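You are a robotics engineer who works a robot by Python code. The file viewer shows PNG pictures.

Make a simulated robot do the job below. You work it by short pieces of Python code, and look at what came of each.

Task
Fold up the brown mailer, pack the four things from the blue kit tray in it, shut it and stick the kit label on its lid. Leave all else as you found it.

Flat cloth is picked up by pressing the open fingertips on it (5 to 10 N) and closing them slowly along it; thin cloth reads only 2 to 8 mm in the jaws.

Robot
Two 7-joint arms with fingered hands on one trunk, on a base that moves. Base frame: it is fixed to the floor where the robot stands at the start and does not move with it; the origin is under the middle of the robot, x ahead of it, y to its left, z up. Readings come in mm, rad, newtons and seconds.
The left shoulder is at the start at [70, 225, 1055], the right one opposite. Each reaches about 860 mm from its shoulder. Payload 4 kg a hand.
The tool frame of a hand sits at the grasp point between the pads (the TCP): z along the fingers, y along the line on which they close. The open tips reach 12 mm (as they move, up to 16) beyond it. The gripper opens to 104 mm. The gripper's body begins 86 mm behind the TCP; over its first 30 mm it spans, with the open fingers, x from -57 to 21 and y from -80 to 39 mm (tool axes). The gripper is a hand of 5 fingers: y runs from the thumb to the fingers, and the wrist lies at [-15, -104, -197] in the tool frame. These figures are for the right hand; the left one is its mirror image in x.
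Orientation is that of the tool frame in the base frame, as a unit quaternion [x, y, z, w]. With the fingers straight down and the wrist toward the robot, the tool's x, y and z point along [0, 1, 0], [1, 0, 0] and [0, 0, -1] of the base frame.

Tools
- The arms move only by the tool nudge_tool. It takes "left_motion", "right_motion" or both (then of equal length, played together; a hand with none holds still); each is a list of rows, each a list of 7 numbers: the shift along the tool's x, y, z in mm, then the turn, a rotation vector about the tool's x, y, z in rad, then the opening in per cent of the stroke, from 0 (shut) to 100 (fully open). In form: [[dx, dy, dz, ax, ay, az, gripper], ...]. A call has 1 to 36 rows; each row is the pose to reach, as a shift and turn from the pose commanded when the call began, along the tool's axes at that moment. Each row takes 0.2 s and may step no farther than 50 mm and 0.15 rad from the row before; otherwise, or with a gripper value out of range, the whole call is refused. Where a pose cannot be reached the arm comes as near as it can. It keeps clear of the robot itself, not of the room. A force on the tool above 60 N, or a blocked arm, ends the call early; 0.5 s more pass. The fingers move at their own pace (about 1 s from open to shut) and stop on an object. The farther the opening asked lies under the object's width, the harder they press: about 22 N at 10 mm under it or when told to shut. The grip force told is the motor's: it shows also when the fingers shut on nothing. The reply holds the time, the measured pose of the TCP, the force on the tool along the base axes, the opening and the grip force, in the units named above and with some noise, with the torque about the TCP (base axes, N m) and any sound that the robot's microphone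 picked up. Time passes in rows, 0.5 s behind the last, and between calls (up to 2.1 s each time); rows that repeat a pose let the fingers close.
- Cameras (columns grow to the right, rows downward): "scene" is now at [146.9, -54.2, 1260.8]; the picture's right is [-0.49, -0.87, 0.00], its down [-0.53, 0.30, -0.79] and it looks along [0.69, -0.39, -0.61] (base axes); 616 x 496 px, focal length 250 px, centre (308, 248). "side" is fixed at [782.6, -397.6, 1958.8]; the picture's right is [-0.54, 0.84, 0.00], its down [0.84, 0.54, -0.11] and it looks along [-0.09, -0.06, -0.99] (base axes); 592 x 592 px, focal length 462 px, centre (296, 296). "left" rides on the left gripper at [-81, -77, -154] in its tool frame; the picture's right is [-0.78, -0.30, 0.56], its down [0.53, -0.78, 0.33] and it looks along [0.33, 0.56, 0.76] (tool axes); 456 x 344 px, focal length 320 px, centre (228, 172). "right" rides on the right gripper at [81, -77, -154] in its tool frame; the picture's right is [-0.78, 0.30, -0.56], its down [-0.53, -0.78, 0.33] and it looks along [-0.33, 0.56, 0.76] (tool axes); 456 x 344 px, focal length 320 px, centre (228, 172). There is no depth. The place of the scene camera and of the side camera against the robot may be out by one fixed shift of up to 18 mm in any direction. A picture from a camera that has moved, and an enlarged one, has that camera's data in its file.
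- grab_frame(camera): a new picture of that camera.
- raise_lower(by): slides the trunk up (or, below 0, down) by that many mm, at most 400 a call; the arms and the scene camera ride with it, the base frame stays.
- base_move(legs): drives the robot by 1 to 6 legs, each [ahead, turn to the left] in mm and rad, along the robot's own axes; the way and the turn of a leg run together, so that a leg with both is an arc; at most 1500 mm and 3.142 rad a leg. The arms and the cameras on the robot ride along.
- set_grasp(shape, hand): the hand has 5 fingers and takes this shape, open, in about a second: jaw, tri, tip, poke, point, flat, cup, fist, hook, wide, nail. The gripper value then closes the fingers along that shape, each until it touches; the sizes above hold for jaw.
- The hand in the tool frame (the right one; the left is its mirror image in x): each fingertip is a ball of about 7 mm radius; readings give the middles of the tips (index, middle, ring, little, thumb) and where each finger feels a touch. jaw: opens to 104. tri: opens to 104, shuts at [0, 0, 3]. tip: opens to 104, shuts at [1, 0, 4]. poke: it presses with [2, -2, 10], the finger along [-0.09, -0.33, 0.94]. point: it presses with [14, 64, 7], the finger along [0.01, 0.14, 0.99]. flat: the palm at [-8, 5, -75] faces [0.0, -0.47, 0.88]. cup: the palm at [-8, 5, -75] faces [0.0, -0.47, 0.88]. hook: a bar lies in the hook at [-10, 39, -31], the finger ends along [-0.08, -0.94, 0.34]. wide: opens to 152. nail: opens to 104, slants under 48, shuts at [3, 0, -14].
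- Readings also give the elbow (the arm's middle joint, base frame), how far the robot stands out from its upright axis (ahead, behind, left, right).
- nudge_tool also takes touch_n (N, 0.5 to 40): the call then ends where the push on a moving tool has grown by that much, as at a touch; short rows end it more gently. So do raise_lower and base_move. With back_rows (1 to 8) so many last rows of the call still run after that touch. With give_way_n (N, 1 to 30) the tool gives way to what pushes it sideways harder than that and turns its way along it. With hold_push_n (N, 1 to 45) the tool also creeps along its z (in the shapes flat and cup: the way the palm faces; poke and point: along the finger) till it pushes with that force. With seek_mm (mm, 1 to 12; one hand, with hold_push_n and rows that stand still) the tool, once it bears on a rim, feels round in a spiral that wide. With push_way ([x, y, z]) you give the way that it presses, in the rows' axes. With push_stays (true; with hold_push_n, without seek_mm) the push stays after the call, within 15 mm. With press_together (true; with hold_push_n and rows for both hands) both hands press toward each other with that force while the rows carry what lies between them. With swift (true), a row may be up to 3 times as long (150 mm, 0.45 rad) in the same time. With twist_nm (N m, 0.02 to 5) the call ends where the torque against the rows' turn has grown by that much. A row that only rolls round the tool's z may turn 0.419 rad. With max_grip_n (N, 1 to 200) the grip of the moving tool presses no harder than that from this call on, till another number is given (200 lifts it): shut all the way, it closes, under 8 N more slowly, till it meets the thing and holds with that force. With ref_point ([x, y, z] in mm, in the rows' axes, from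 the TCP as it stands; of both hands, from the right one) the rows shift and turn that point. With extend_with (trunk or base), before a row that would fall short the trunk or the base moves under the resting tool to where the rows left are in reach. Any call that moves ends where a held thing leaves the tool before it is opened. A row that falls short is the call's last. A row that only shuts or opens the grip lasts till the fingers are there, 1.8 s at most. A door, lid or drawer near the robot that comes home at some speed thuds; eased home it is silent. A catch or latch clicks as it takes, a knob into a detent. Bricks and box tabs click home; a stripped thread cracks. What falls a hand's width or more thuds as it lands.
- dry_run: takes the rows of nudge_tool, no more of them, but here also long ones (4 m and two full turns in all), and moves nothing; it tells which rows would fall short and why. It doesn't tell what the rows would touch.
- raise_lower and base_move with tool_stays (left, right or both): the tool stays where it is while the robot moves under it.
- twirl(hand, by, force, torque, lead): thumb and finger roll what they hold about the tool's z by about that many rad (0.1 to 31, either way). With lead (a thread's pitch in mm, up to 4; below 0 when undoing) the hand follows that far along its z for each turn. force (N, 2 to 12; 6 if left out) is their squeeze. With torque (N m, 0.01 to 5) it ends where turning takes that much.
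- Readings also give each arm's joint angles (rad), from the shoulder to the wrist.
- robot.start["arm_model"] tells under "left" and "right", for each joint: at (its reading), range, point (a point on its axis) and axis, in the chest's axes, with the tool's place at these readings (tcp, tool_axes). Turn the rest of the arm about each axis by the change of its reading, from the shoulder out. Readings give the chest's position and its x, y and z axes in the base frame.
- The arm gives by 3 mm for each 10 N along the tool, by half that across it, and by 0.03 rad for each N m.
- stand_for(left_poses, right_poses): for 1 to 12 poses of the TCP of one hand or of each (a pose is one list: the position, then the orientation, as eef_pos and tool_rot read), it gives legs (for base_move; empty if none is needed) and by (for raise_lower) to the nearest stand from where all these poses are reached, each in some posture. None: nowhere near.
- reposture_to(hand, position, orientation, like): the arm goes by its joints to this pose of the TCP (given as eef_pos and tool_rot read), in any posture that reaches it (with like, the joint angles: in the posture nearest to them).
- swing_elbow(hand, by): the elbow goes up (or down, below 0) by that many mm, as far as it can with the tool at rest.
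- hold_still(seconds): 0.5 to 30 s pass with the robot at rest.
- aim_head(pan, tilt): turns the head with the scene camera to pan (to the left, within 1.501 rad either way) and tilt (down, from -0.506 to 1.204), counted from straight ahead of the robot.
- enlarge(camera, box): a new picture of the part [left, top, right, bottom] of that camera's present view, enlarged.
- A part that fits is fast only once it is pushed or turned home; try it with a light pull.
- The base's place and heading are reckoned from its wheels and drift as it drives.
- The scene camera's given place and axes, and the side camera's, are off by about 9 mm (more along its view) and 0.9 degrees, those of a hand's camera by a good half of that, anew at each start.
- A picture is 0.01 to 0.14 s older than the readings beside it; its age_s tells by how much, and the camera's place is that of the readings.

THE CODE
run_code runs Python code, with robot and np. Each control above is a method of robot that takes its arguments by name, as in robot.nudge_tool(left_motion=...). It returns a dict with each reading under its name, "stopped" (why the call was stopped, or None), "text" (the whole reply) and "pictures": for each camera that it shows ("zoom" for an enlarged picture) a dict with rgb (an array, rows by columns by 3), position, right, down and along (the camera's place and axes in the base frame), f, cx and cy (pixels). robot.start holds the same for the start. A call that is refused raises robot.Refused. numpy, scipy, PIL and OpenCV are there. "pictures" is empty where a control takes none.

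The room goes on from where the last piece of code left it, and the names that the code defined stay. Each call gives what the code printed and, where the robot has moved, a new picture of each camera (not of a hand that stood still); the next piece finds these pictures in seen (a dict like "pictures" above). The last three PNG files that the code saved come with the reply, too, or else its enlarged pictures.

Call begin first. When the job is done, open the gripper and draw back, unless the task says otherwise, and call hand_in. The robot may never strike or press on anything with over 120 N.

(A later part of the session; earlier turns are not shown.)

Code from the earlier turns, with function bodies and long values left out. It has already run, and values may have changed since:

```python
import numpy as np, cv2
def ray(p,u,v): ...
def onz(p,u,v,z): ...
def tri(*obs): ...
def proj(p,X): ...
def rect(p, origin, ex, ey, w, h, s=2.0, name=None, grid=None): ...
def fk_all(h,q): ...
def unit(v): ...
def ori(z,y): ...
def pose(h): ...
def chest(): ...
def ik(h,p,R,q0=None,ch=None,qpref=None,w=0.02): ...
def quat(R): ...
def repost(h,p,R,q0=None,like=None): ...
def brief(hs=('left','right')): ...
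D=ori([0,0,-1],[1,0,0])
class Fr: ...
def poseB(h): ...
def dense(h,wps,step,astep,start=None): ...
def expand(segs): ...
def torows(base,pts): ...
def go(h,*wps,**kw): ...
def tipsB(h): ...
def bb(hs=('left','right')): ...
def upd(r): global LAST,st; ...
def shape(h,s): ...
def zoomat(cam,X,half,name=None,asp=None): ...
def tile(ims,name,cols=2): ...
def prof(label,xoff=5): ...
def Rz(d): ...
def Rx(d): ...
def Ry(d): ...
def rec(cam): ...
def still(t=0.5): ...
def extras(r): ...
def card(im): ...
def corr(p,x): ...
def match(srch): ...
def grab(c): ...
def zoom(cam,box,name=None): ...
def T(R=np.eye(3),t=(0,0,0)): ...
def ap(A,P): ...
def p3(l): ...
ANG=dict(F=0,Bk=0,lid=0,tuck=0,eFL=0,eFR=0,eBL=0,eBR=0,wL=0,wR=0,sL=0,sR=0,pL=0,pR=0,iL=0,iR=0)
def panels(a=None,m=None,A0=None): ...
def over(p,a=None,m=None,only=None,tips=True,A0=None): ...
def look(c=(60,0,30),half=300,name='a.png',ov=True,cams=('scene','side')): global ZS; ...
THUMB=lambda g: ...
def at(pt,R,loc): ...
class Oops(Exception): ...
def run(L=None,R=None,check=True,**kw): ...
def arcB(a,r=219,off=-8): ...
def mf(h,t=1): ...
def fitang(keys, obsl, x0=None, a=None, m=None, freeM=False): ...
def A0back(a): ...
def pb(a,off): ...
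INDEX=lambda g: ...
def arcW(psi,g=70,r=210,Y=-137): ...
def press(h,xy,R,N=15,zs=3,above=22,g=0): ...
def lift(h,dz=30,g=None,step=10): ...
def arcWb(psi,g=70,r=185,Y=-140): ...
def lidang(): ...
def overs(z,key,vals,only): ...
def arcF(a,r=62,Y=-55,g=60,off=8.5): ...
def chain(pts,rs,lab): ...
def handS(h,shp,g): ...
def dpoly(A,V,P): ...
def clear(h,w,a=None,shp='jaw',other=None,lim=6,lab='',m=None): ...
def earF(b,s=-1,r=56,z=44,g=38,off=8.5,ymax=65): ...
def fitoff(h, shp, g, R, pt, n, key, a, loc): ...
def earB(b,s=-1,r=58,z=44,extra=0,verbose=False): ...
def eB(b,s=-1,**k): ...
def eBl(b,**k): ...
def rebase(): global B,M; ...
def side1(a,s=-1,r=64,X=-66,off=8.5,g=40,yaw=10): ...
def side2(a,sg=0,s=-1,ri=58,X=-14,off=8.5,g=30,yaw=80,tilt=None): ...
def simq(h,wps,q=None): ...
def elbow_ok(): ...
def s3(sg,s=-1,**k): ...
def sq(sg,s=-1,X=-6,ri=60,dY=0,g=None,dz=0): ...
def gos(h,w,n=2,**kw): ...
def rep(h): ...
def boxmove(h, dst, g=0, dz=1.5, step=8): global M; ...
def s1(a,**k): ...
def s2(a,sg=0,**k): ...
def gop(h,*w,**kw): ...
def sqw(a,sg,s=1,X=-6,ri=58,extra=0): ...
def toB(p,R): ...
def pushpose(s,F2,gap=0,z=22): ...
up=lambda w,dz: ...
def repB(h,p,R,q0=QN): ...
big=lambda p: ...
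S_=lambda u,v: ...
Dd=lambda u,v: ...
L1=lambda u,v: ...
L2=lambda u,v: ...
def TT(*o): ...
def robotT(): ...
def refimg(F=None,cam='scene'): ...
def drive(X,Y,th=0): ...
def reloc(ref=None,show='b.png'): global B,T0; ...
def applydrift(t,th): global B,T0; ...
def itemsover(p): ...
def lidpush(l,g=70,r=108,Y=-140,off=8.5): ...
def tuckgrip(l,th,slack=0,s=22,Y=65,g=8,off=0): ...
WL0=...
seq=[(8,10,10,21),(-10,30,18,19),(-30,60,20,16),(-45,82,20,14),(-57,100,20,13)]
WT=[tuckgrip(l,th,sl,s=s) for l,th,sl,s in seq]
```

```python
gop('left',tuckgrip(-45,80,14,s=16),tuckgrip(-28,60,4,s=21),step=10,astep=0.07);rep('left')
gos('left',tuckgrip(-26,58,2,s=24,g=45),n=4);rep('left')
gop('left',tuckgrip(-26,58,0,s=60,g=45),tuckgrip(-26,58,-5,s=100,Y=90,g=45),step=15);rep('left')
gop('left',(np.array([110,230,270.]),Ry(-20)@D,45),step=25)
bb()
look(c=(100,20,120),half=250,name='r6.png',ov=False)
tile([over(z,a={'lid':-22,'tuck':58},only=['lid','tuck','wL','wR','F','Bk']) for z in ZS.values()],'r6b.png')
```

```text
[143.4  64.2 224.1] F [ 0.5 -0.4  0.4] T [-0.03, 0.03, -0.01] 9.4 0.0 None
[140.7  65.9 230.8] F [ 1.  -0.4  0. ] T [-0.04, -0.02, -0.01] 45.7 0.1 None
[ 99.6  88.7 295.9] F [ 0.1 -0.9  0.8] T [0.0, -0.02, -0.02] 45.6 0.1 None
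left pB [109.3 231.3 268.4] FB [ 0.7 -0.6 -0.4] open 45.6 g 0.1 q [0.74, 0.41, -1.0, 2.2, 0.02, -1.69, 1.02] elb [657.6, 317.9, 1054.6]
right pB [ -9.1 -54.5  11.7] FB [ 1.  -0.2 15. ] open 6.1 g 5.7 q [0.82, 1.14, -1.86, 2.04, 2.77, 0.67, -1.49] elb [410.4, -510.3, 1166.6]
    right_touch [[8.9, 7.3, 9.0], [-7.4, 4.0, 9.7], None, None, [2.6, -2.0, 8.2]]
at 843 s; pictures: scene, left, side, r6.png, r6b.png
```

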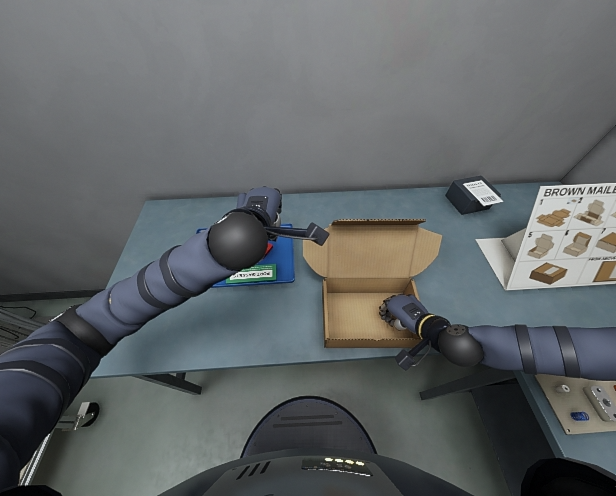

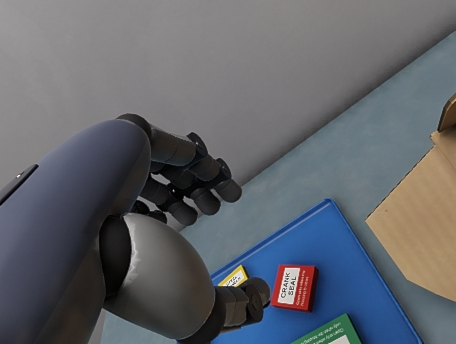

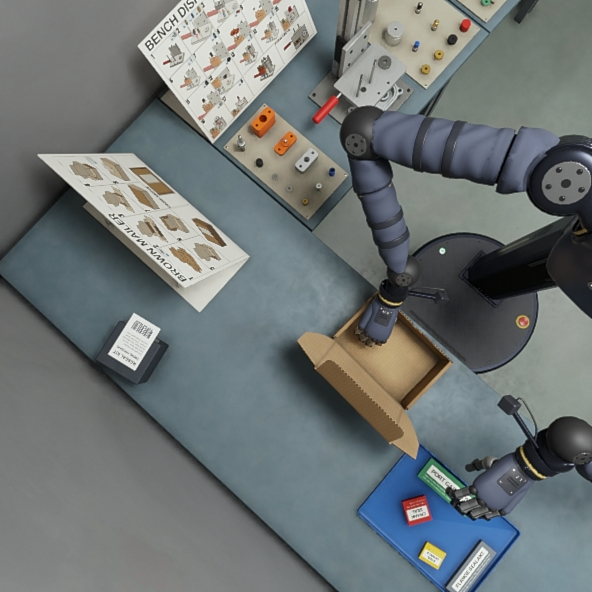

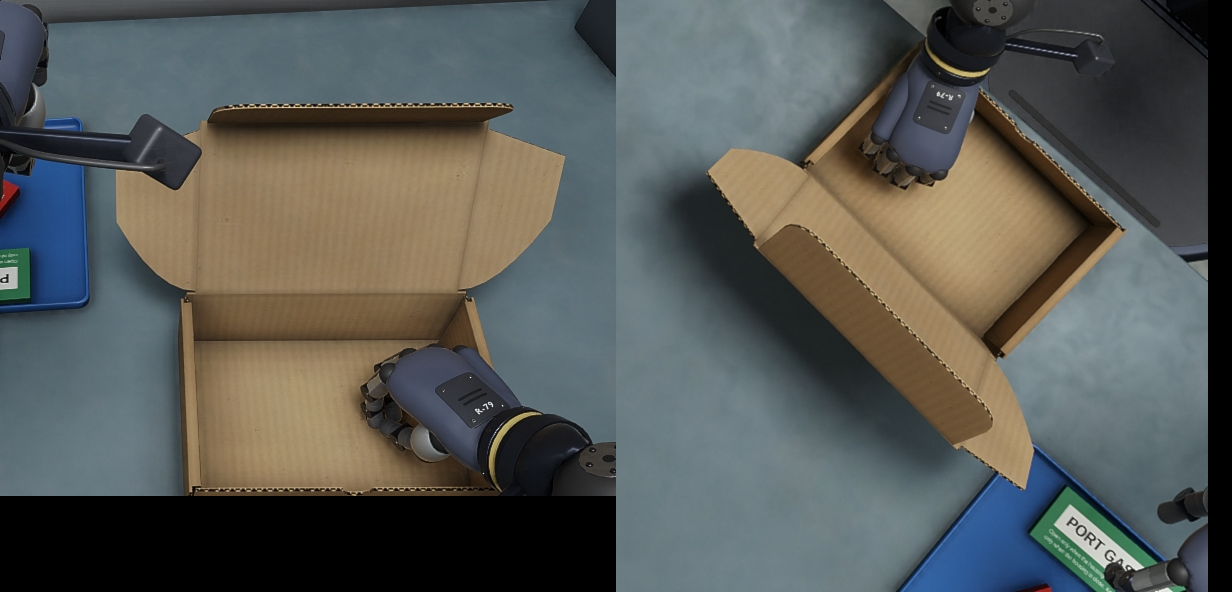

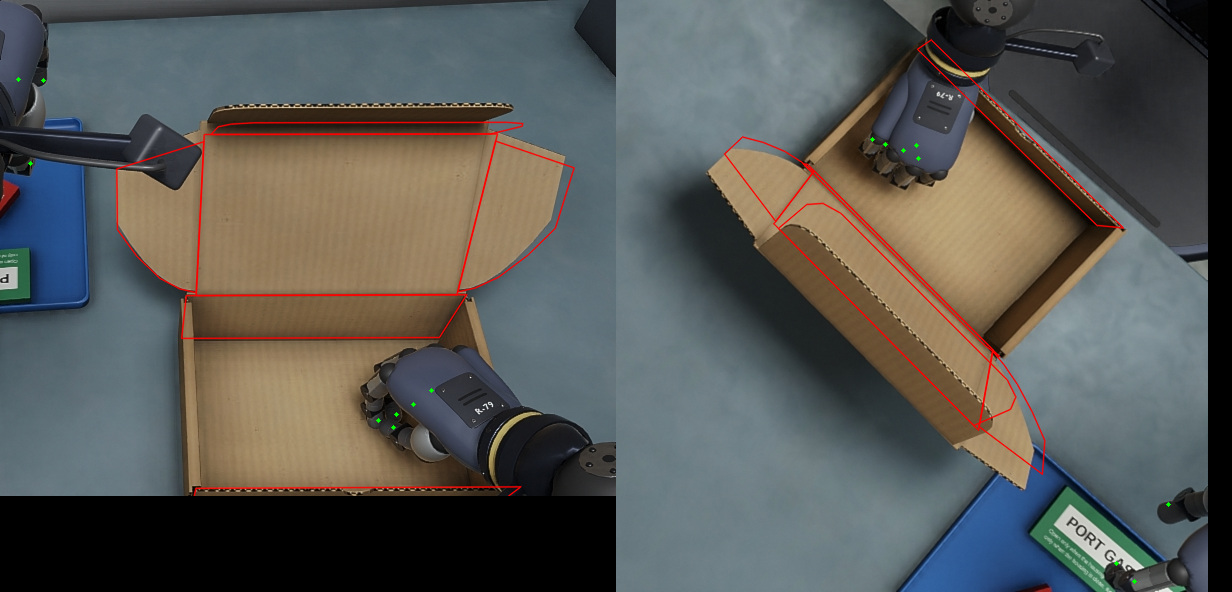

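```python
x=fitang(['lid','tuck'],[(ZS['scene'],'wR',5,565,157),(ZS['side'],'wR',5,92,173),(ZS['side'],'wL',5,410,489),(ZS['scene'],'tuck',(70,-84),497,104),(ZS['side'],'tuck',(0,105),344,445)],x0=[-30,60])
ANG.update(lid=x[0],tuck=x[1])
def wingpush(s,l,th,psi,r=58,d=44,g=55,off=8.5,tau=20,l0=-15):
    n_='wL' if s>0 else 'wR'
    A=panels({'lid':l,n_:th})[n_][0]
    pt=ap(A,[r,s*d,-off])
    a=np.radians(-(l0-2));u=np.array([np.sin(a),0,np.cos(a)]);n=np.array([-np.cos(a),0,np.sin(a)]);Y=np.array([0,s,0.])
    p_=np.radians(psi);t_=np.radians(tau)
    z=-Y*np.cos(p_)-n*np.sin(p_);y=-n*np.cos(p_)+Y*np.sin(p_)
    z=z*np.cos(t_)-u*np.sin(t_)
    R=np.stack([np.cross(y,z),y,z],1)
    return (at(pt,R,INDEX(g)*[-s,1,1]),R,g)
oth=('jaw',3)
l_=ANG['lid']
pre=[wingpush(1,l_,0,5,d=105,off=28,r=80,g=70),wingpush(1,l_,0,3,d=44,off=22,g=70)]
for w in pre: clear('left',w,other=oth,lim=10,lab=str(w[0].round()))
WS=[(l_,0,3),(-9,3,5),(3,20,15),(9,45,30),(5,70,42),(-4,90,50),(-14,110,56),(-22,130,60)]
WW=[wingpush(1,*a) for a in WS]
for a,w in zip(WS,WW): clear('left',w,a={'lid':a[0],'wL':a[1]},other=oth,lim=10,lab=str((a,w[0].round())))
mid=(np.array([115,260,220.]),Rz(-45)@Ry(-35)@D,70)
simq('left',[mid]+pre+WW)
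go('left',mid,*pre,*WW,dry=True)
```

```text
{'lid': -30.4, 'tuck': 62.5} [] res [-2.   1.8  2.8 -5.1 -0.1 -2.8 -3.9  0.2 -6.5 -3.8]
[104. 217. 138.] 
[ 87. 157. 123.] 
((np.float64(-30.388190453332488), 0, 3), array([ 83., 157., 128.])) index-wL 0; middle-wL 4
((-9, 3, 5), array([ 62., 157., 139.])) index-wL 0; middle-wL -1; ring-wL 8
((3, 20, 15), array([ 37., 150., 141.])) index-wL 0; middle-wL -4; ring-wL 9
((9, 45, 30), array([ 15., 134., 137.])) index-wL 0; middle-wL -3
((5, 70, 42), array([  9., 113., 138.])) index-wL 0; middle-wL 1
((-4, 90, 50), array([ 16.,  95., 143.])) index-wL 0; middle-wL 4
((-14, 110, 56), array([ 29.,  76., 148.])) index-wL -0; middle-wL 5
((-22, 130, 60), array([ 46.,  60., 148.])) index-wL -0; middle-wL 4
   q [0.62, 0.92, -1.01, 2.03, 0.66, -0.34, 0.35] err 0.0 elb [ 599.6  465.8 1110.4] wr [ 751.7  195.2 1101.6]
   q [0.33, 0.65, -0.75, 1.75, 1.13, -0.51, 1.1] err 0.0 elb [ 558.2  406.4 1024.4] wr [ 767.3  177.5 1004.7]
   q [0.31, 0.52, -0.8, 1.73, 0.96, -0.52, 1.17] err 0.0 elb [ 552.8  369.1 1000.6] wr [745.2 125.6 987.4]
   q [0.3, 0.52, -0.79, 1.76, 0.94, -0.53, 1.19] err 0.0 elb [ 550.1  371.4 1000.5] wr [741.5 126.9 992.3]
   q [0.2, 0.51, -0.72, 1.88, 0.78, -0.6, 1.3] err 0.0 elb [523.  372.4 990.5] wr [ 713.7  127.8 1005.5]
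   q [-0.0, 0.39, -0.63, 2.04, 0.34, -0.73, 1.53] err 0.0 elb [461.8 347.5 966.9] wr [ 655.3  109.6 1016.2]
   q [-0.15, 0.23, -0.72, 2.12, -0.25, -0.89, 1.85] err 0.0 elb [406.  304.2 953.7] wr [ 588.1   62.2 1022.5]
   q [-0.15, 0.1, -0.86, 2.07, -0.64, -1.07, 2.09] err 0.0 elb [393.7 262.7 949. ] wr [ 551.     7.  1028.5]
   q [-0.1, -0.0, -0.96, 1.98, -0.82, -1.23, 2.21] err 0.0 elb [404.1 225.2 947.4] wr [ 540.   -39.5 1036.4]
   q [-0.02, -0.09, -1.01, 1.87, -0.9, -1.36, 2.29] err 0.0 elb [422.8 190.1 949.9] wr [ 541.7  -81.5 1042.2]
   q [0.06, -0.17, -1.04, 1.75, -0.93, -1.44, 2.36] err 0.0 elb [443.9 162.9 955.5] wr [ 550.1 -115.5 1042.9]
  dry: every row is in reach
at 843 s; pictures: scene, side
```

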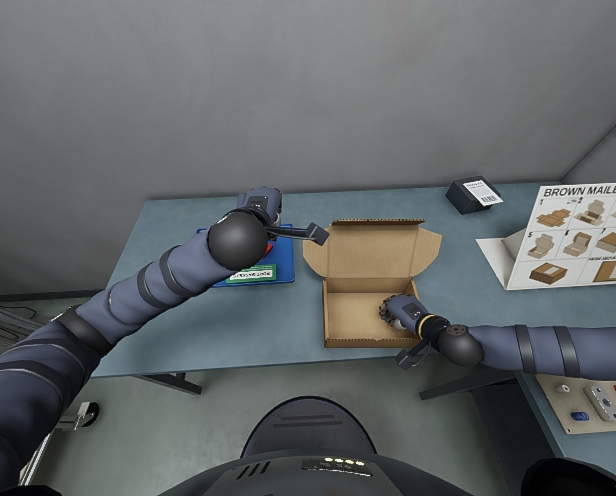

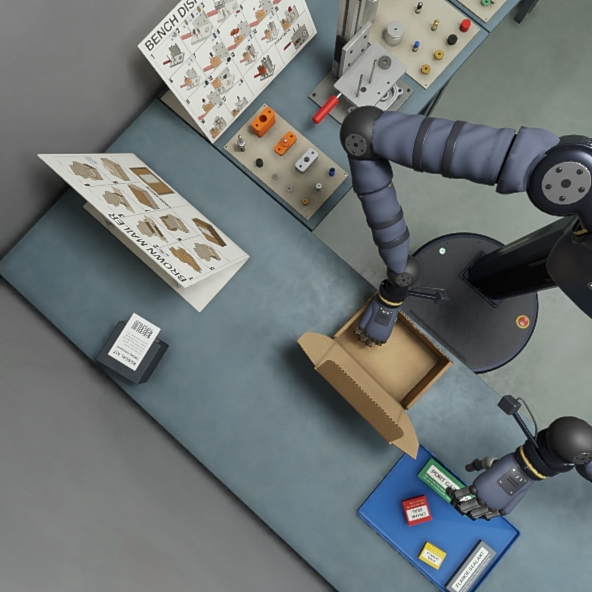

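```python
gop('left',mid,pre[0],step=25)
gop('left',pre[1],step=15);rep('left')
for w in WW[:5]:
    gop('left',w,step=8,astep=0.08,cmd=True);rep('left')
look(c=(60,60,120),half=220,name='r7.png',ov=False)
tile([over(z,a={'lid':5,'wL':70},only=['lid','tuck','wL','wR','F','Bk']) for z in ZS.values()],'r7b.png')
```

```text
[ 88.  156.9 124. ] F [-0.2 -1.5 -0.7] T [-0.03, -0.02, 0.05] 72.2 0.0 None
[ 84.  159.1 128.8] F [-0.3  0.3  0.2] T [0.0, -0.02, -0.02] 60.9 2.1 None
[ 64.3 157.5 139.6] F [ 1.4 -0.2 -1. ] T [-0.02, 0.03, 0.04] 57.8 0.0 [[-6.1, 31.4, 4.8], [10.6, 29.9, 4.0], None, None, None]
[ 38.  150.5 141.4] F [1.5 0.9 0.2] T [0.03, -0.03, -0.01] 57.4 0.0 [[-5.2, 29.0, 4.2], [10.8, 30.4, 5.7], None, None, None]
[ 16.1 134.6 139.4] F [3.2 2.9 0.5] T [0.0, -0.05, -0.02] 57.2 0.1 [None, [10.2, 31.1, 6.3], None, None, None]
[ 10.1 114.6 138.9] F [ 1.   2.3 -0.6] T [0.06, -0.03, 0.02] 57.0 0.0 [None, [10.7, 30.1, 6.1], None, None, None]
at 854 s; pictures: scene, left, side, r7.png, r7b.png
```

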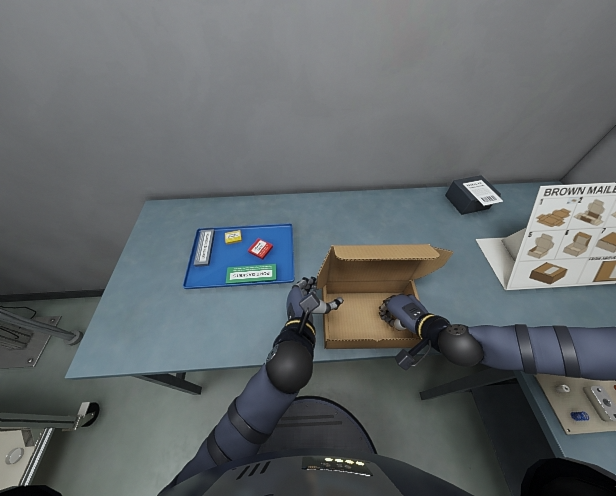

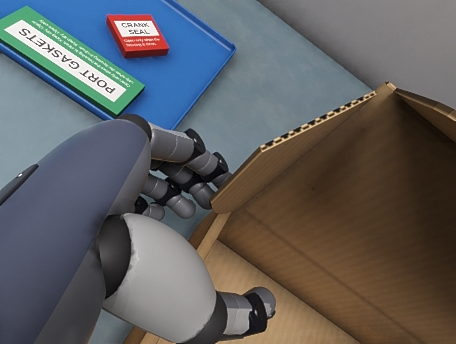

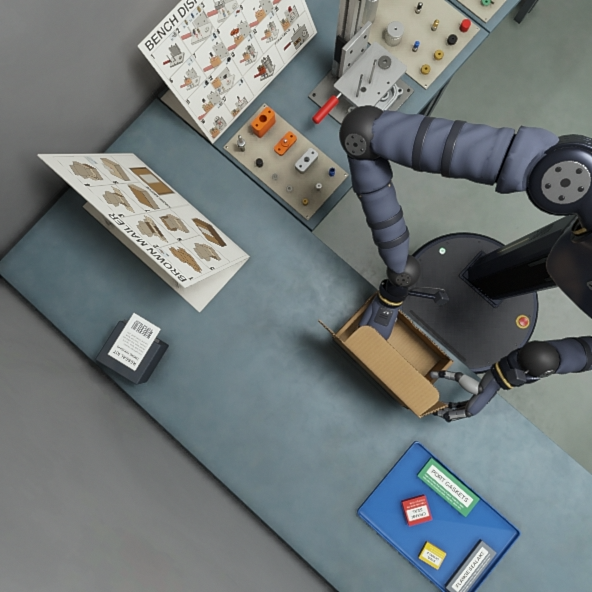

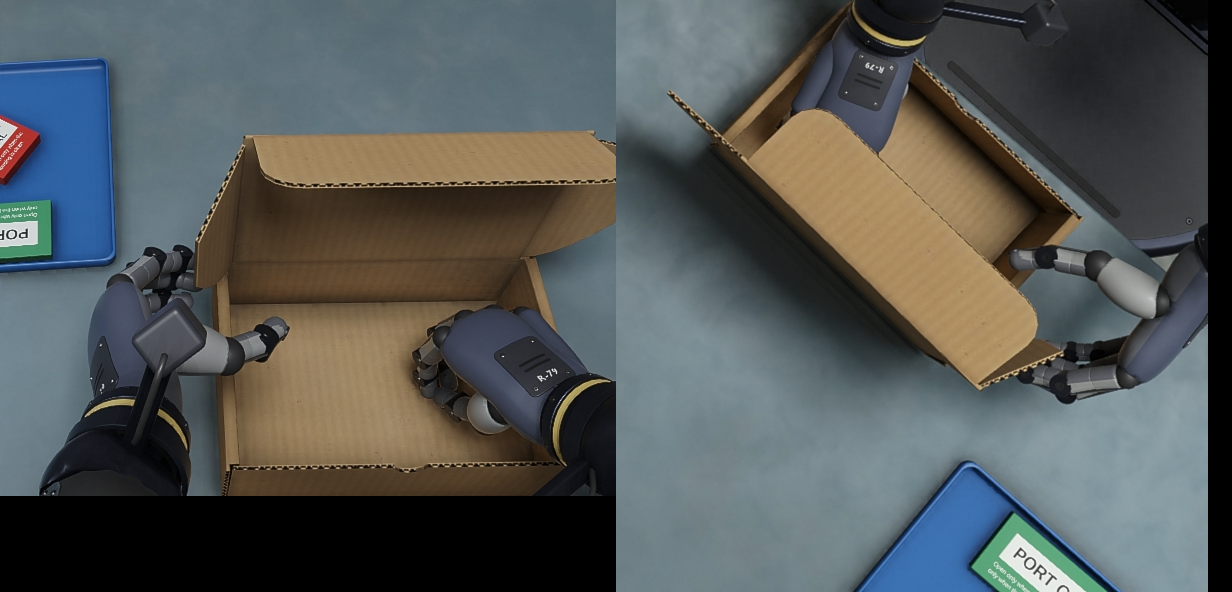

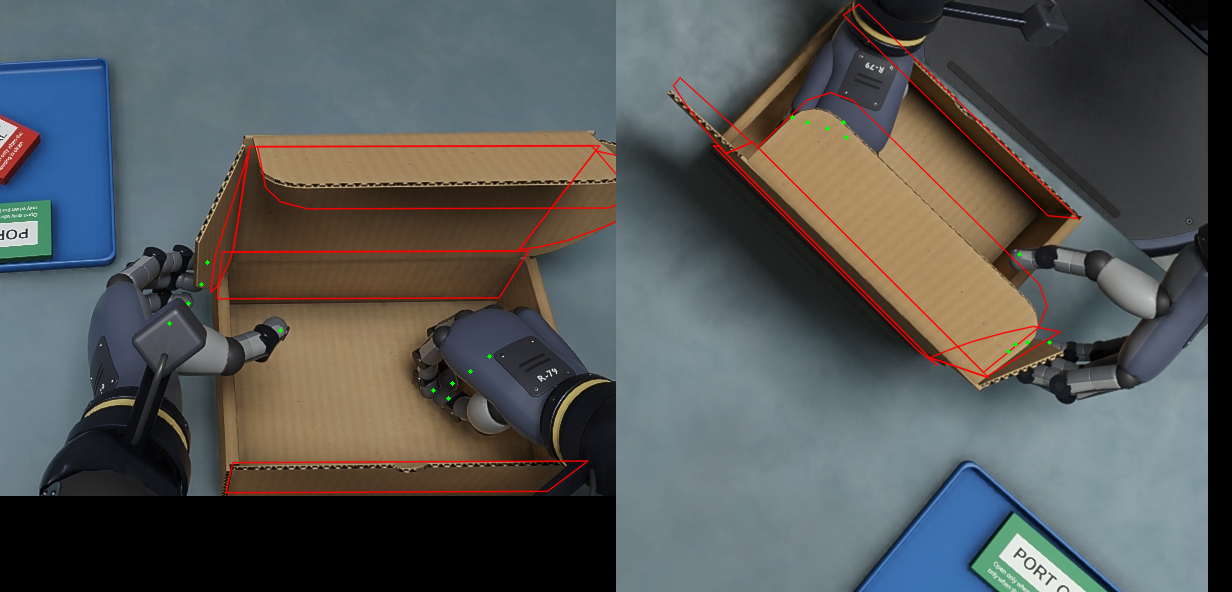

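```python
for a in [(-7,90,48),(-16,110,54),(-24,128,58)]:
    w=wingpush(1,*a,r=66,d=40)
    clear('left',w,a={'lid':a[0],'wL':a[1]},other=('jaw',3),lim=3)
    gop('left',w,step=8,astep=0.08,cmd=True);rep('left')
look(c=(60,60,120),half=220,name='r8.png',ov=False)
tile([over(z,a={'lid':-24,'wL':128},only=['lid','tuck','wL','wR','F','Bk']) for z in ZS.values()],'r8b.png')
```

```text
index-wL 0
[ 23.   96.1 152.8] F [ 0.1  1.5 -0.9] T [-0.01, 0.05, 0.04] 58.3 0.0 [[-7.6, 32.7, 6.7], None, None, None, None]
 index-wL -0
[ 37.5  78.8 157.2] F [-1.3  2.3  0. ] T [0.01, -0.01, 0.05] 56.8 0.1 [[-8.5, 32.7, 9.4], None, None, None, None]
 index-wL -0
[ 52.8  66.7 155.1] F [-0.2  2.5 -0.3] T [0.03, 0.01, 0.12] 57.5 0.0 [[-9.3, 36.5, 11.0], None, None, None, None]
at 858 s; pictures: scene, left, side, r8.png, r8b.png
```

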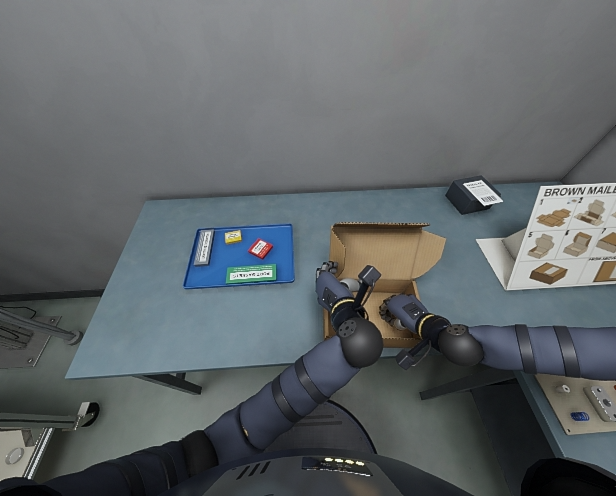

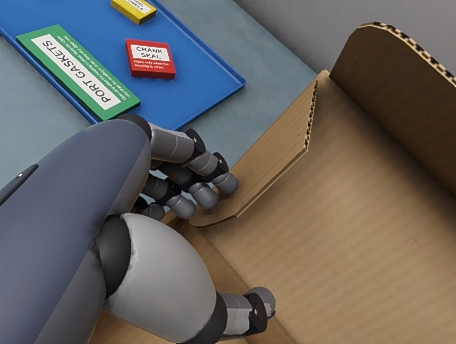

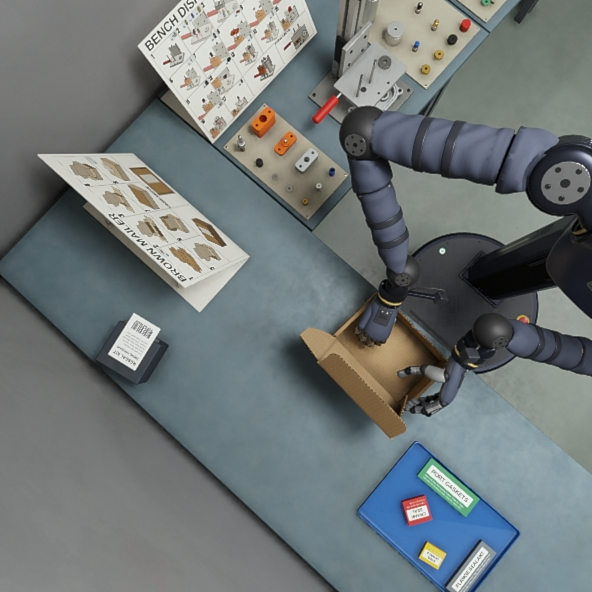

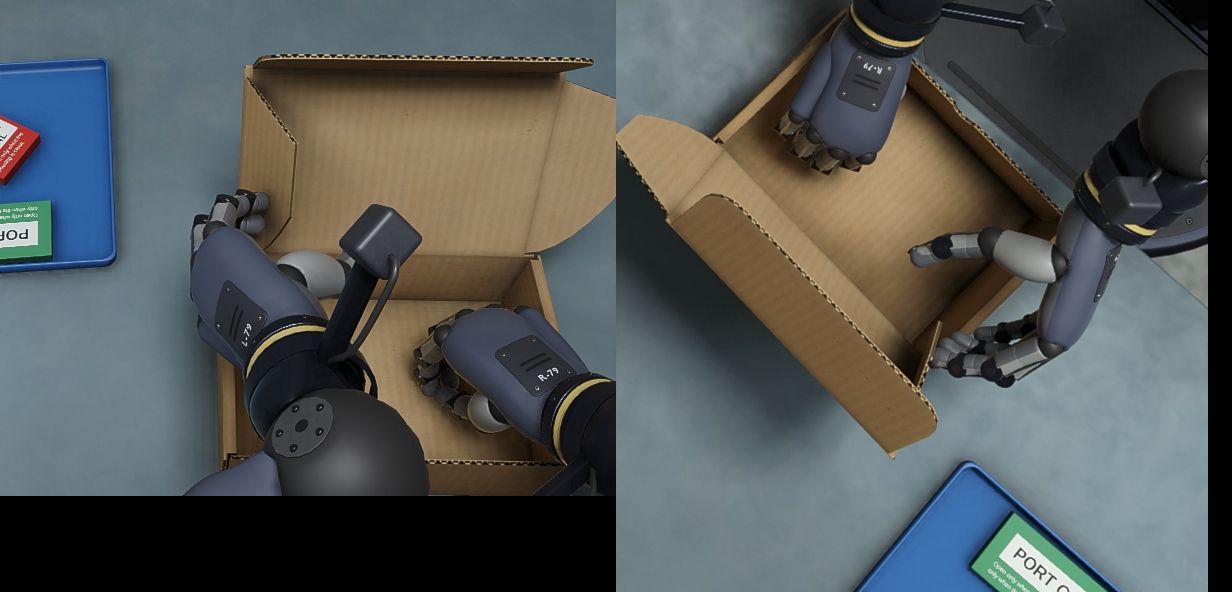

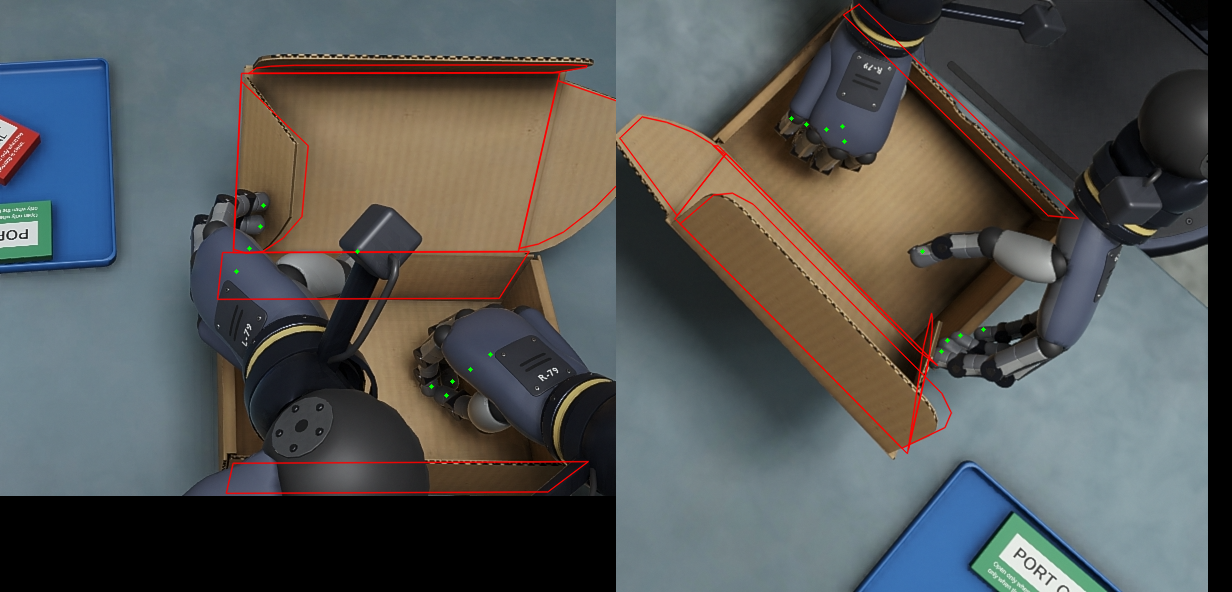

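```python
x=fitang(['lid','wL','Bk'],[(ZS['scene'],'wL',5,296,144),(ZS['scene'],'wL',4,291,217),(ZS['scene'],'lid',(150,110),246,67),(ZS['scene'],'wR',0,527,250),(ZS['scene'],'wR',6,567,81),(ZS['side'],'wL',4,323,323),(ZS['side'],'lid',(150,110),277,458),(ZS['side'],'wR',5,0,134)],x0=[-27,118,88],freeM=True)
a=(-29,143,60)
w=wingpush(1,*a,r=66,d=41)
clear('left',w,a={'lid':a[0],'wL':a[1]},other=('jaw',3),lim=6)
gop('left',w,step=6,astep=0.08,cmd=True);rep('left')
look(c=(60,60,120),half=220,name='r9.png',ov=False)
```

```text
{'lid': -17.8, 'wL': 116.6, 'Bk': 81.0} [-6.8 -1.  -1.6] res [ 1.1 -0.9 -0.5 -2.   2.5 -0.3 -3.5 -0.4 -3.1 -0.2  1.8 -1.1 -0.2 -2.6 -0.4 -1.5]
 index-wL -0; middle-wL 2
[ 63.9  55.5 154. ] F [-1.3  4.1  0. ] T [0.04, -0.05, 0.16] 57.8 0.1 [[-10.2, 40.0, 12.3], None, None, None, None]
at 859 s; pictures: scene, left, side, r9.png
```

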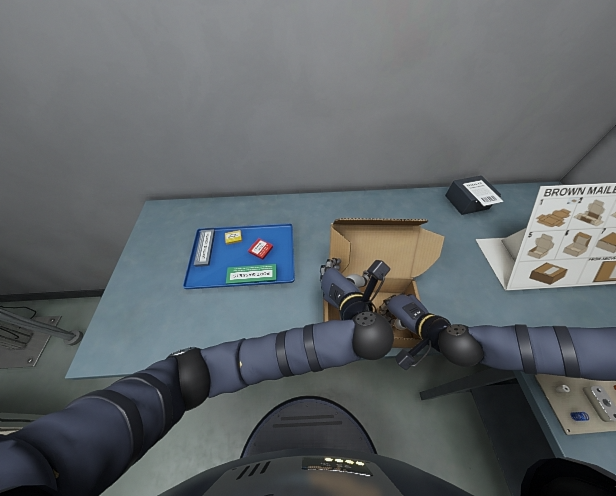

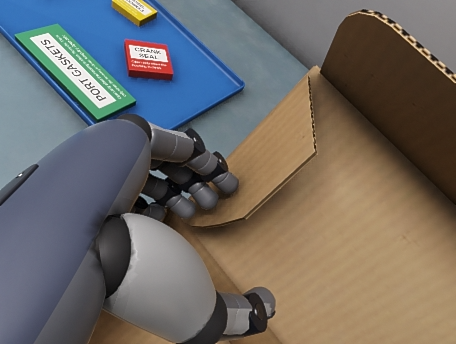

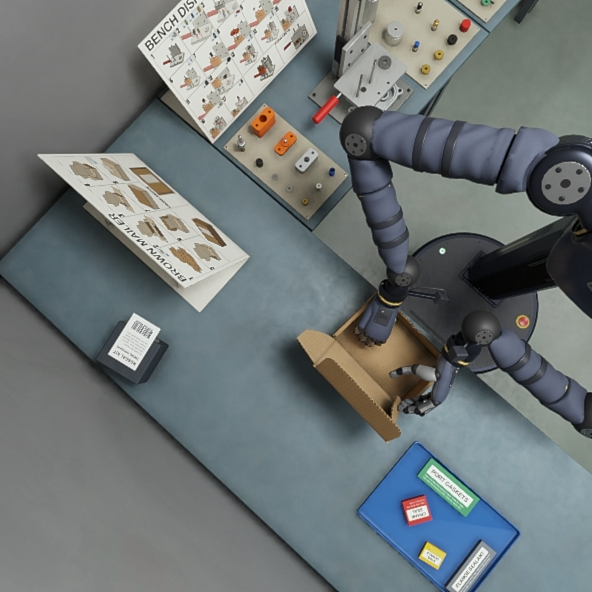

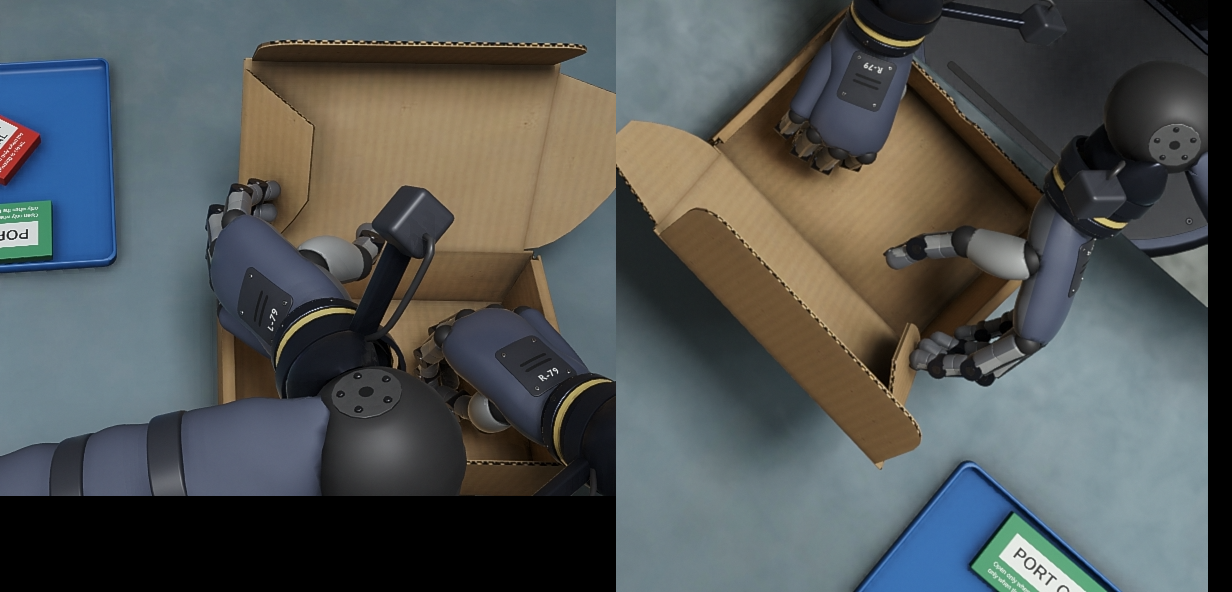

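```python
x=fitang(['lid','wL'],[(ZS['scene'],'wL',5,313,125),(ZS['scene'],'wL',4,308,201),(ZS['scene'],'lid',(150,110),246,59),(ZS['scene'],'wR',0,527,248),(ZS['scene'],'wR',6,561,74),(ZS['side'],'wL',4,292,323),(ZS['side'],'lid',(150,110),264,468)],x0=[-27,118],freeM=True)
gop('left',wingpush(1,-27,115,55,r=66,d=41),wingpush(1,-26,85,48,r=66,d=42),wingpush(1,-26,70,45,r=70,d=55,off=25),step=8,astep=0.08,cmd=True);rep('left')
look(c=(60,60,120),half=220,name='r10.png',ov=False)
tile([over(z,a={'lid':-27,'wL':93},only=['lid','tuck','wL','wR','F','Bk']) for z in ZS.values()],'r10b.png')
```

```text
{'lid': -28.9, 'wL': 131.1} [ 3.9 -0.7 -1.9] res [ 2.2 -0.7  0.5 -3.1  2.2 -0.2 -3.6  0.  -2.   0.2  3.  -0.4 -0.3 -2.6]
[ 47.1 131.4 165.4] F [-0.  -0.7  0.2] T [-0.01, -0.01, -0.04] 57.1 0.1 None
at 862 s; pictures: scene, left, side, r10.png, r10b.png
```

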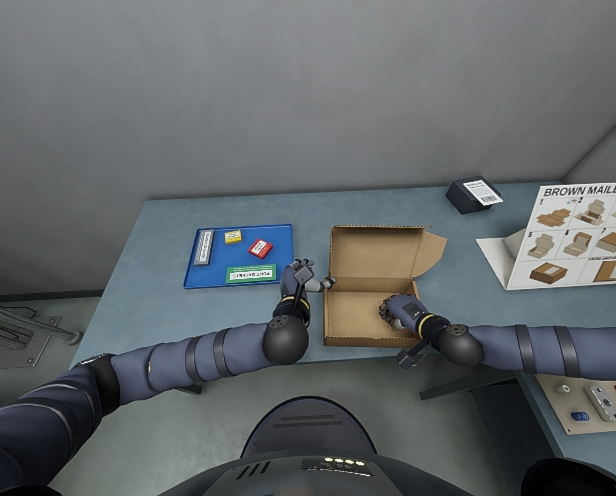

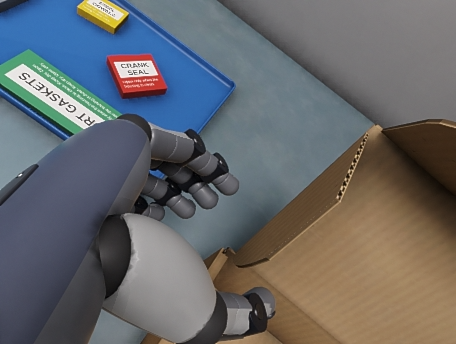

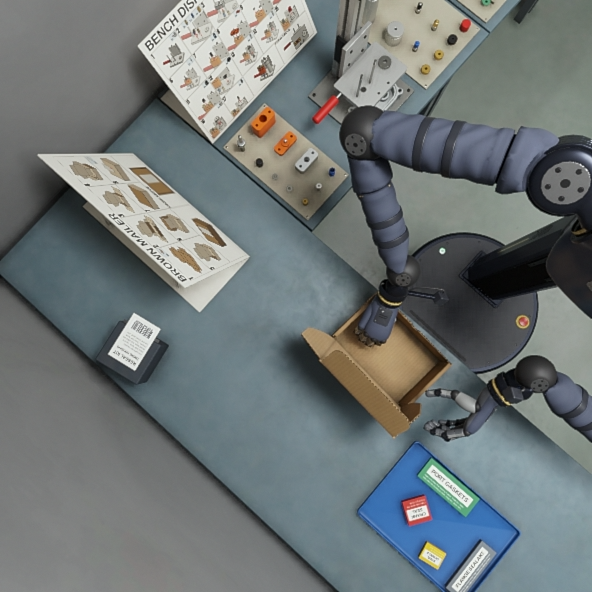

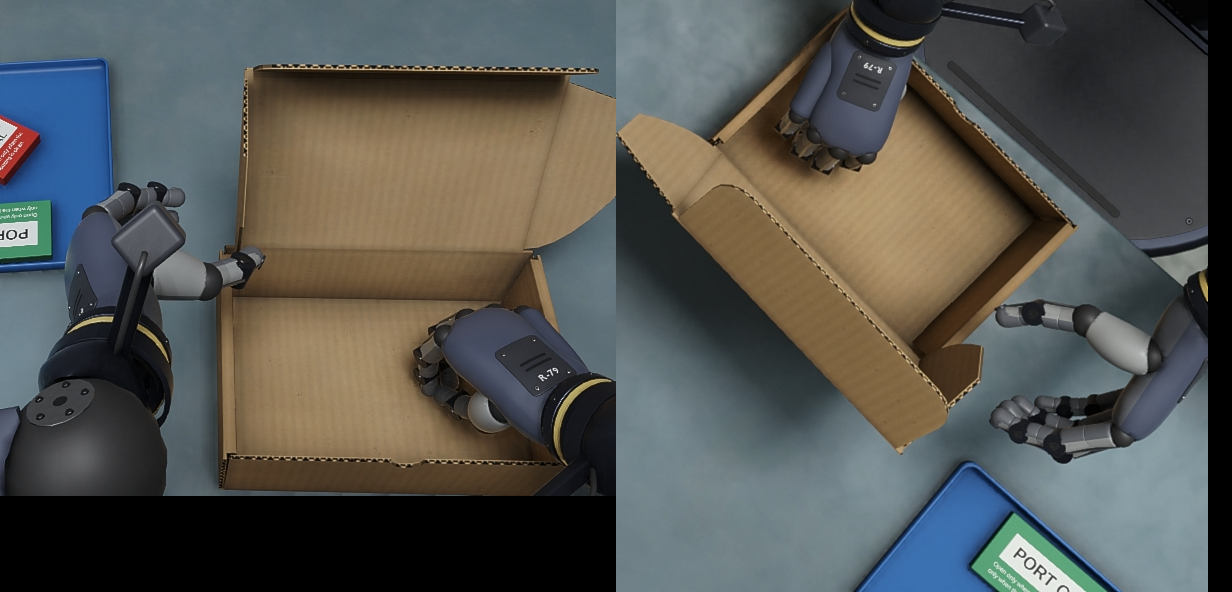

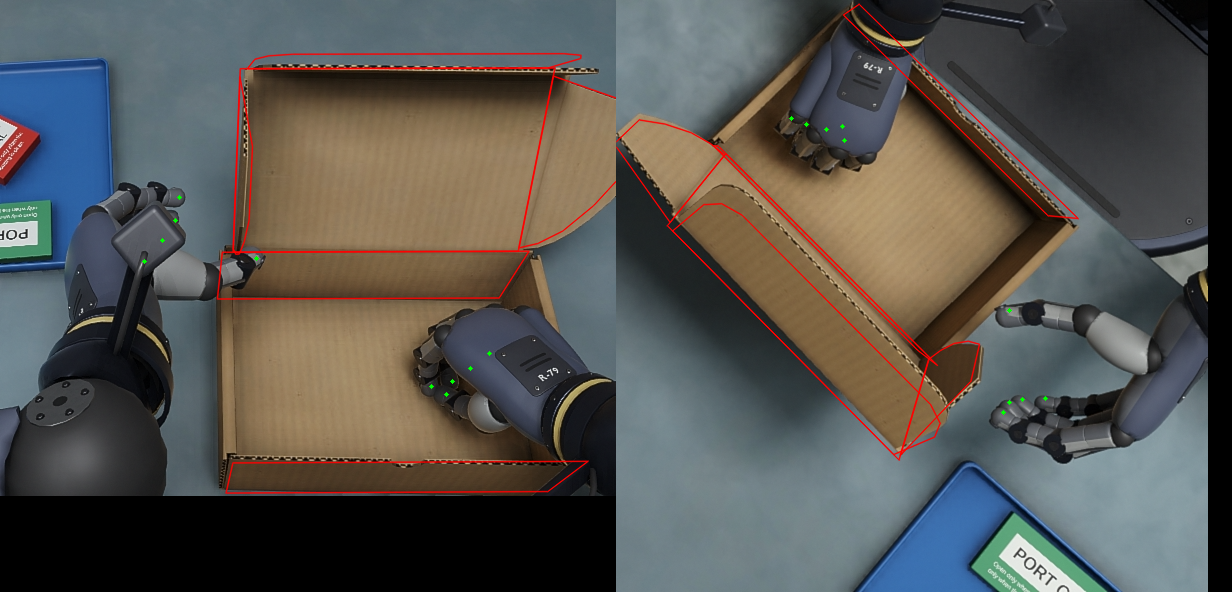

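```python
x=fitang(['lid','wL','tuck'],[(ZS['scene'],'wL',5,245,157),(ZS['scene'],'wL',4,241,228),(ZS['scene'],'F',1,228,456),(ZS['scene'],'wR',0,527,249),(ZS['scene'],'wR',6,570,82),(ZS['side'],'wL',4,364,346),(ZS['side'],'wL',5,365,378),(ZS['side'],'lid',(150,110),285,454),(ZS['side'],'sL',1,461,226),(ZS['side'],'wR',5,1,134),(ZS['side'],'tuck',(70,-84),125,187)],x0=[-20,90,62],freeM=True)
M=list(x[3:]);ANG.update(lid=x[0],wL=x[1])
for a in [(-21,85,48),(-23,110,54),(-27,130,58),(-31,148,60)]:
    w=wingpush(1,*a,r=66,d=42)
    gop('left',w,step=8,astep=0.08);rep('left')
look(c=(60,60,120),half=220,name='r11.png',ov=False)
```

```text
{'lid': -22.6, 'wL': 85.8, 'tuck': 61.1} [ 2.7 -3.  -1.3] res [ 2.3 -3.6  1.7 -3.7  6.3 -1.3 -1.8 -1.1 -1.5  0.1  4.3  0.7 -0.9  1.5 -1.8 -4.8 -1.  -1.8  1.  -5.8  9.5  8.6]
[ 46.5  95.  157. ] F [-0.1  0.8 -0.1] T [0.03, -0.0, 0.02] 57.1 0.1 None
[ 48.1  74.3 158.9] F [-0.3  0.9 -0.2] T [-0.01, -0.0, 0.01] 57.8 0.1 [[-6.7, 32.8, 9.3], None, None, None, None]
[ 60.3  58.2 155.1] F [-1.7  3.8  0.1] T [0.06, -0.02, 0.11] 57.9 0.0 [[-10.7, 39.3, 12.1], None, None, None, None]
[ 74.1  44.7 150.8] F [-2.2  4.6  2.1] T [0.09, 0.01, 0.15] 57.1 0.0 [[-10.0, 38.9, 11.7], [6.9, 35.2, 12.3], None, None, None]
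at 867 s; pictures: scene, left, side, r11.png
```

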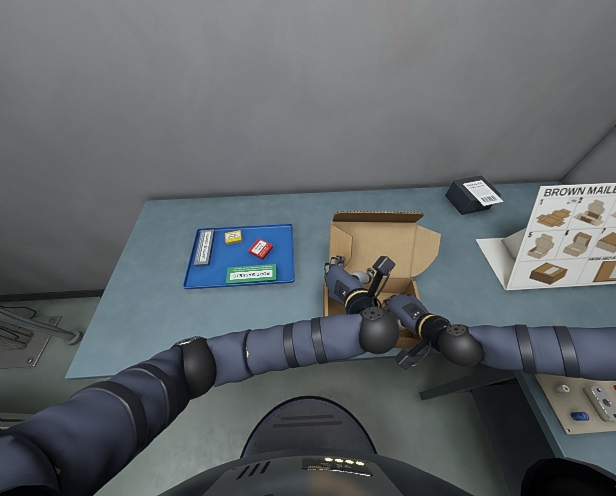

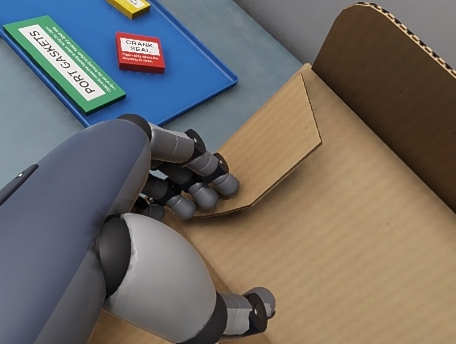

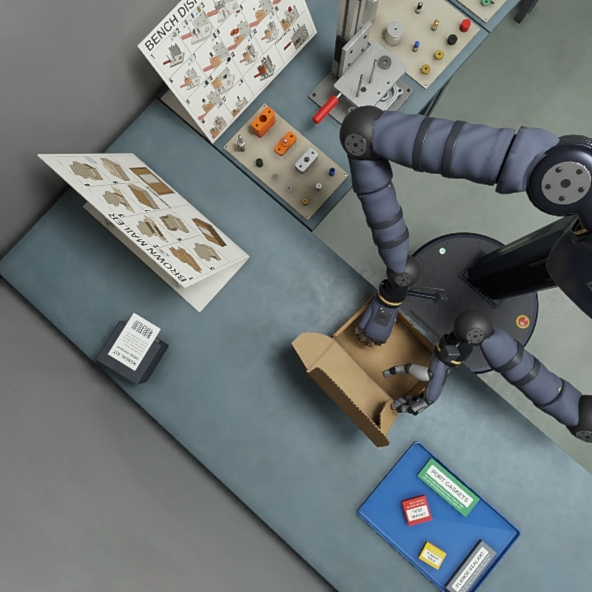

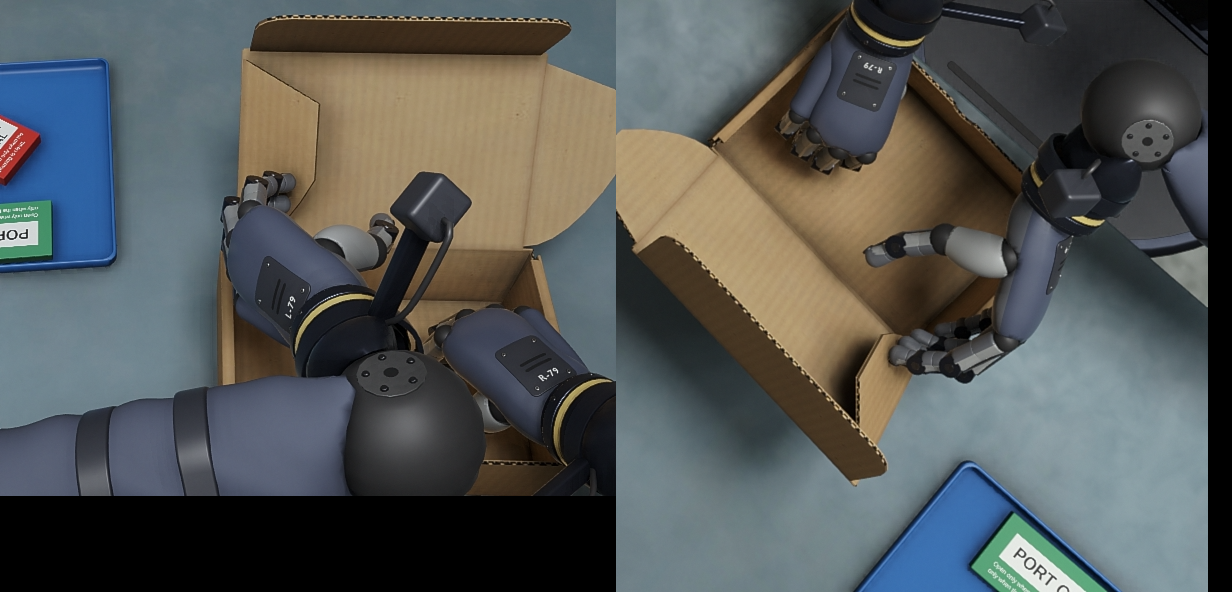

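```python
x=fitang(['lid','wL'],[(ZS['scene'],'wL',5,319,103),(ZS['scene'],'wL',4,315,181),(ZS['scene'],'lid',(150,110),245,49),(ZS['scene'],'wR',0,527,246),(ZS['scene'],'wR',6,549,64),(ZS['side'],'wL',4,267,333),(ZS['side'],'wL',5,240,376),(ZS['side'],'lid',(150,110),239,486)],x0=[-37,138],freeM=True)
gop('left',wingpush(1,-30,120,55,r=66,d=42),wingpush(1,-28,88,48,r=66,d=42),wingpush(1,-26,70,45,r=70,d=55,off=25),step=8,astep=0.08,cmd=True);rep('left')
look(c=(60,60,120),half=220,name='r12.png',ov=False)
```

```text
{'lid': -37.9, 'wL': 139.5} [ 5.4 -1.3 -1.9] res [ 1.9 -1.2  0.9 -3.2  1.3  1.  -3.8 -0.2 -2.6  0.9  0.1  0.4  2.2 -0.  -1.2 -4.1]
[ 53.9 122.9 163.7] F [-0.1 -0.3 -0.3] T [0.0, 0.03, 0.01] 57.8 0.1 None
at 870 s; pictures: scene, left, side, r12.png
```

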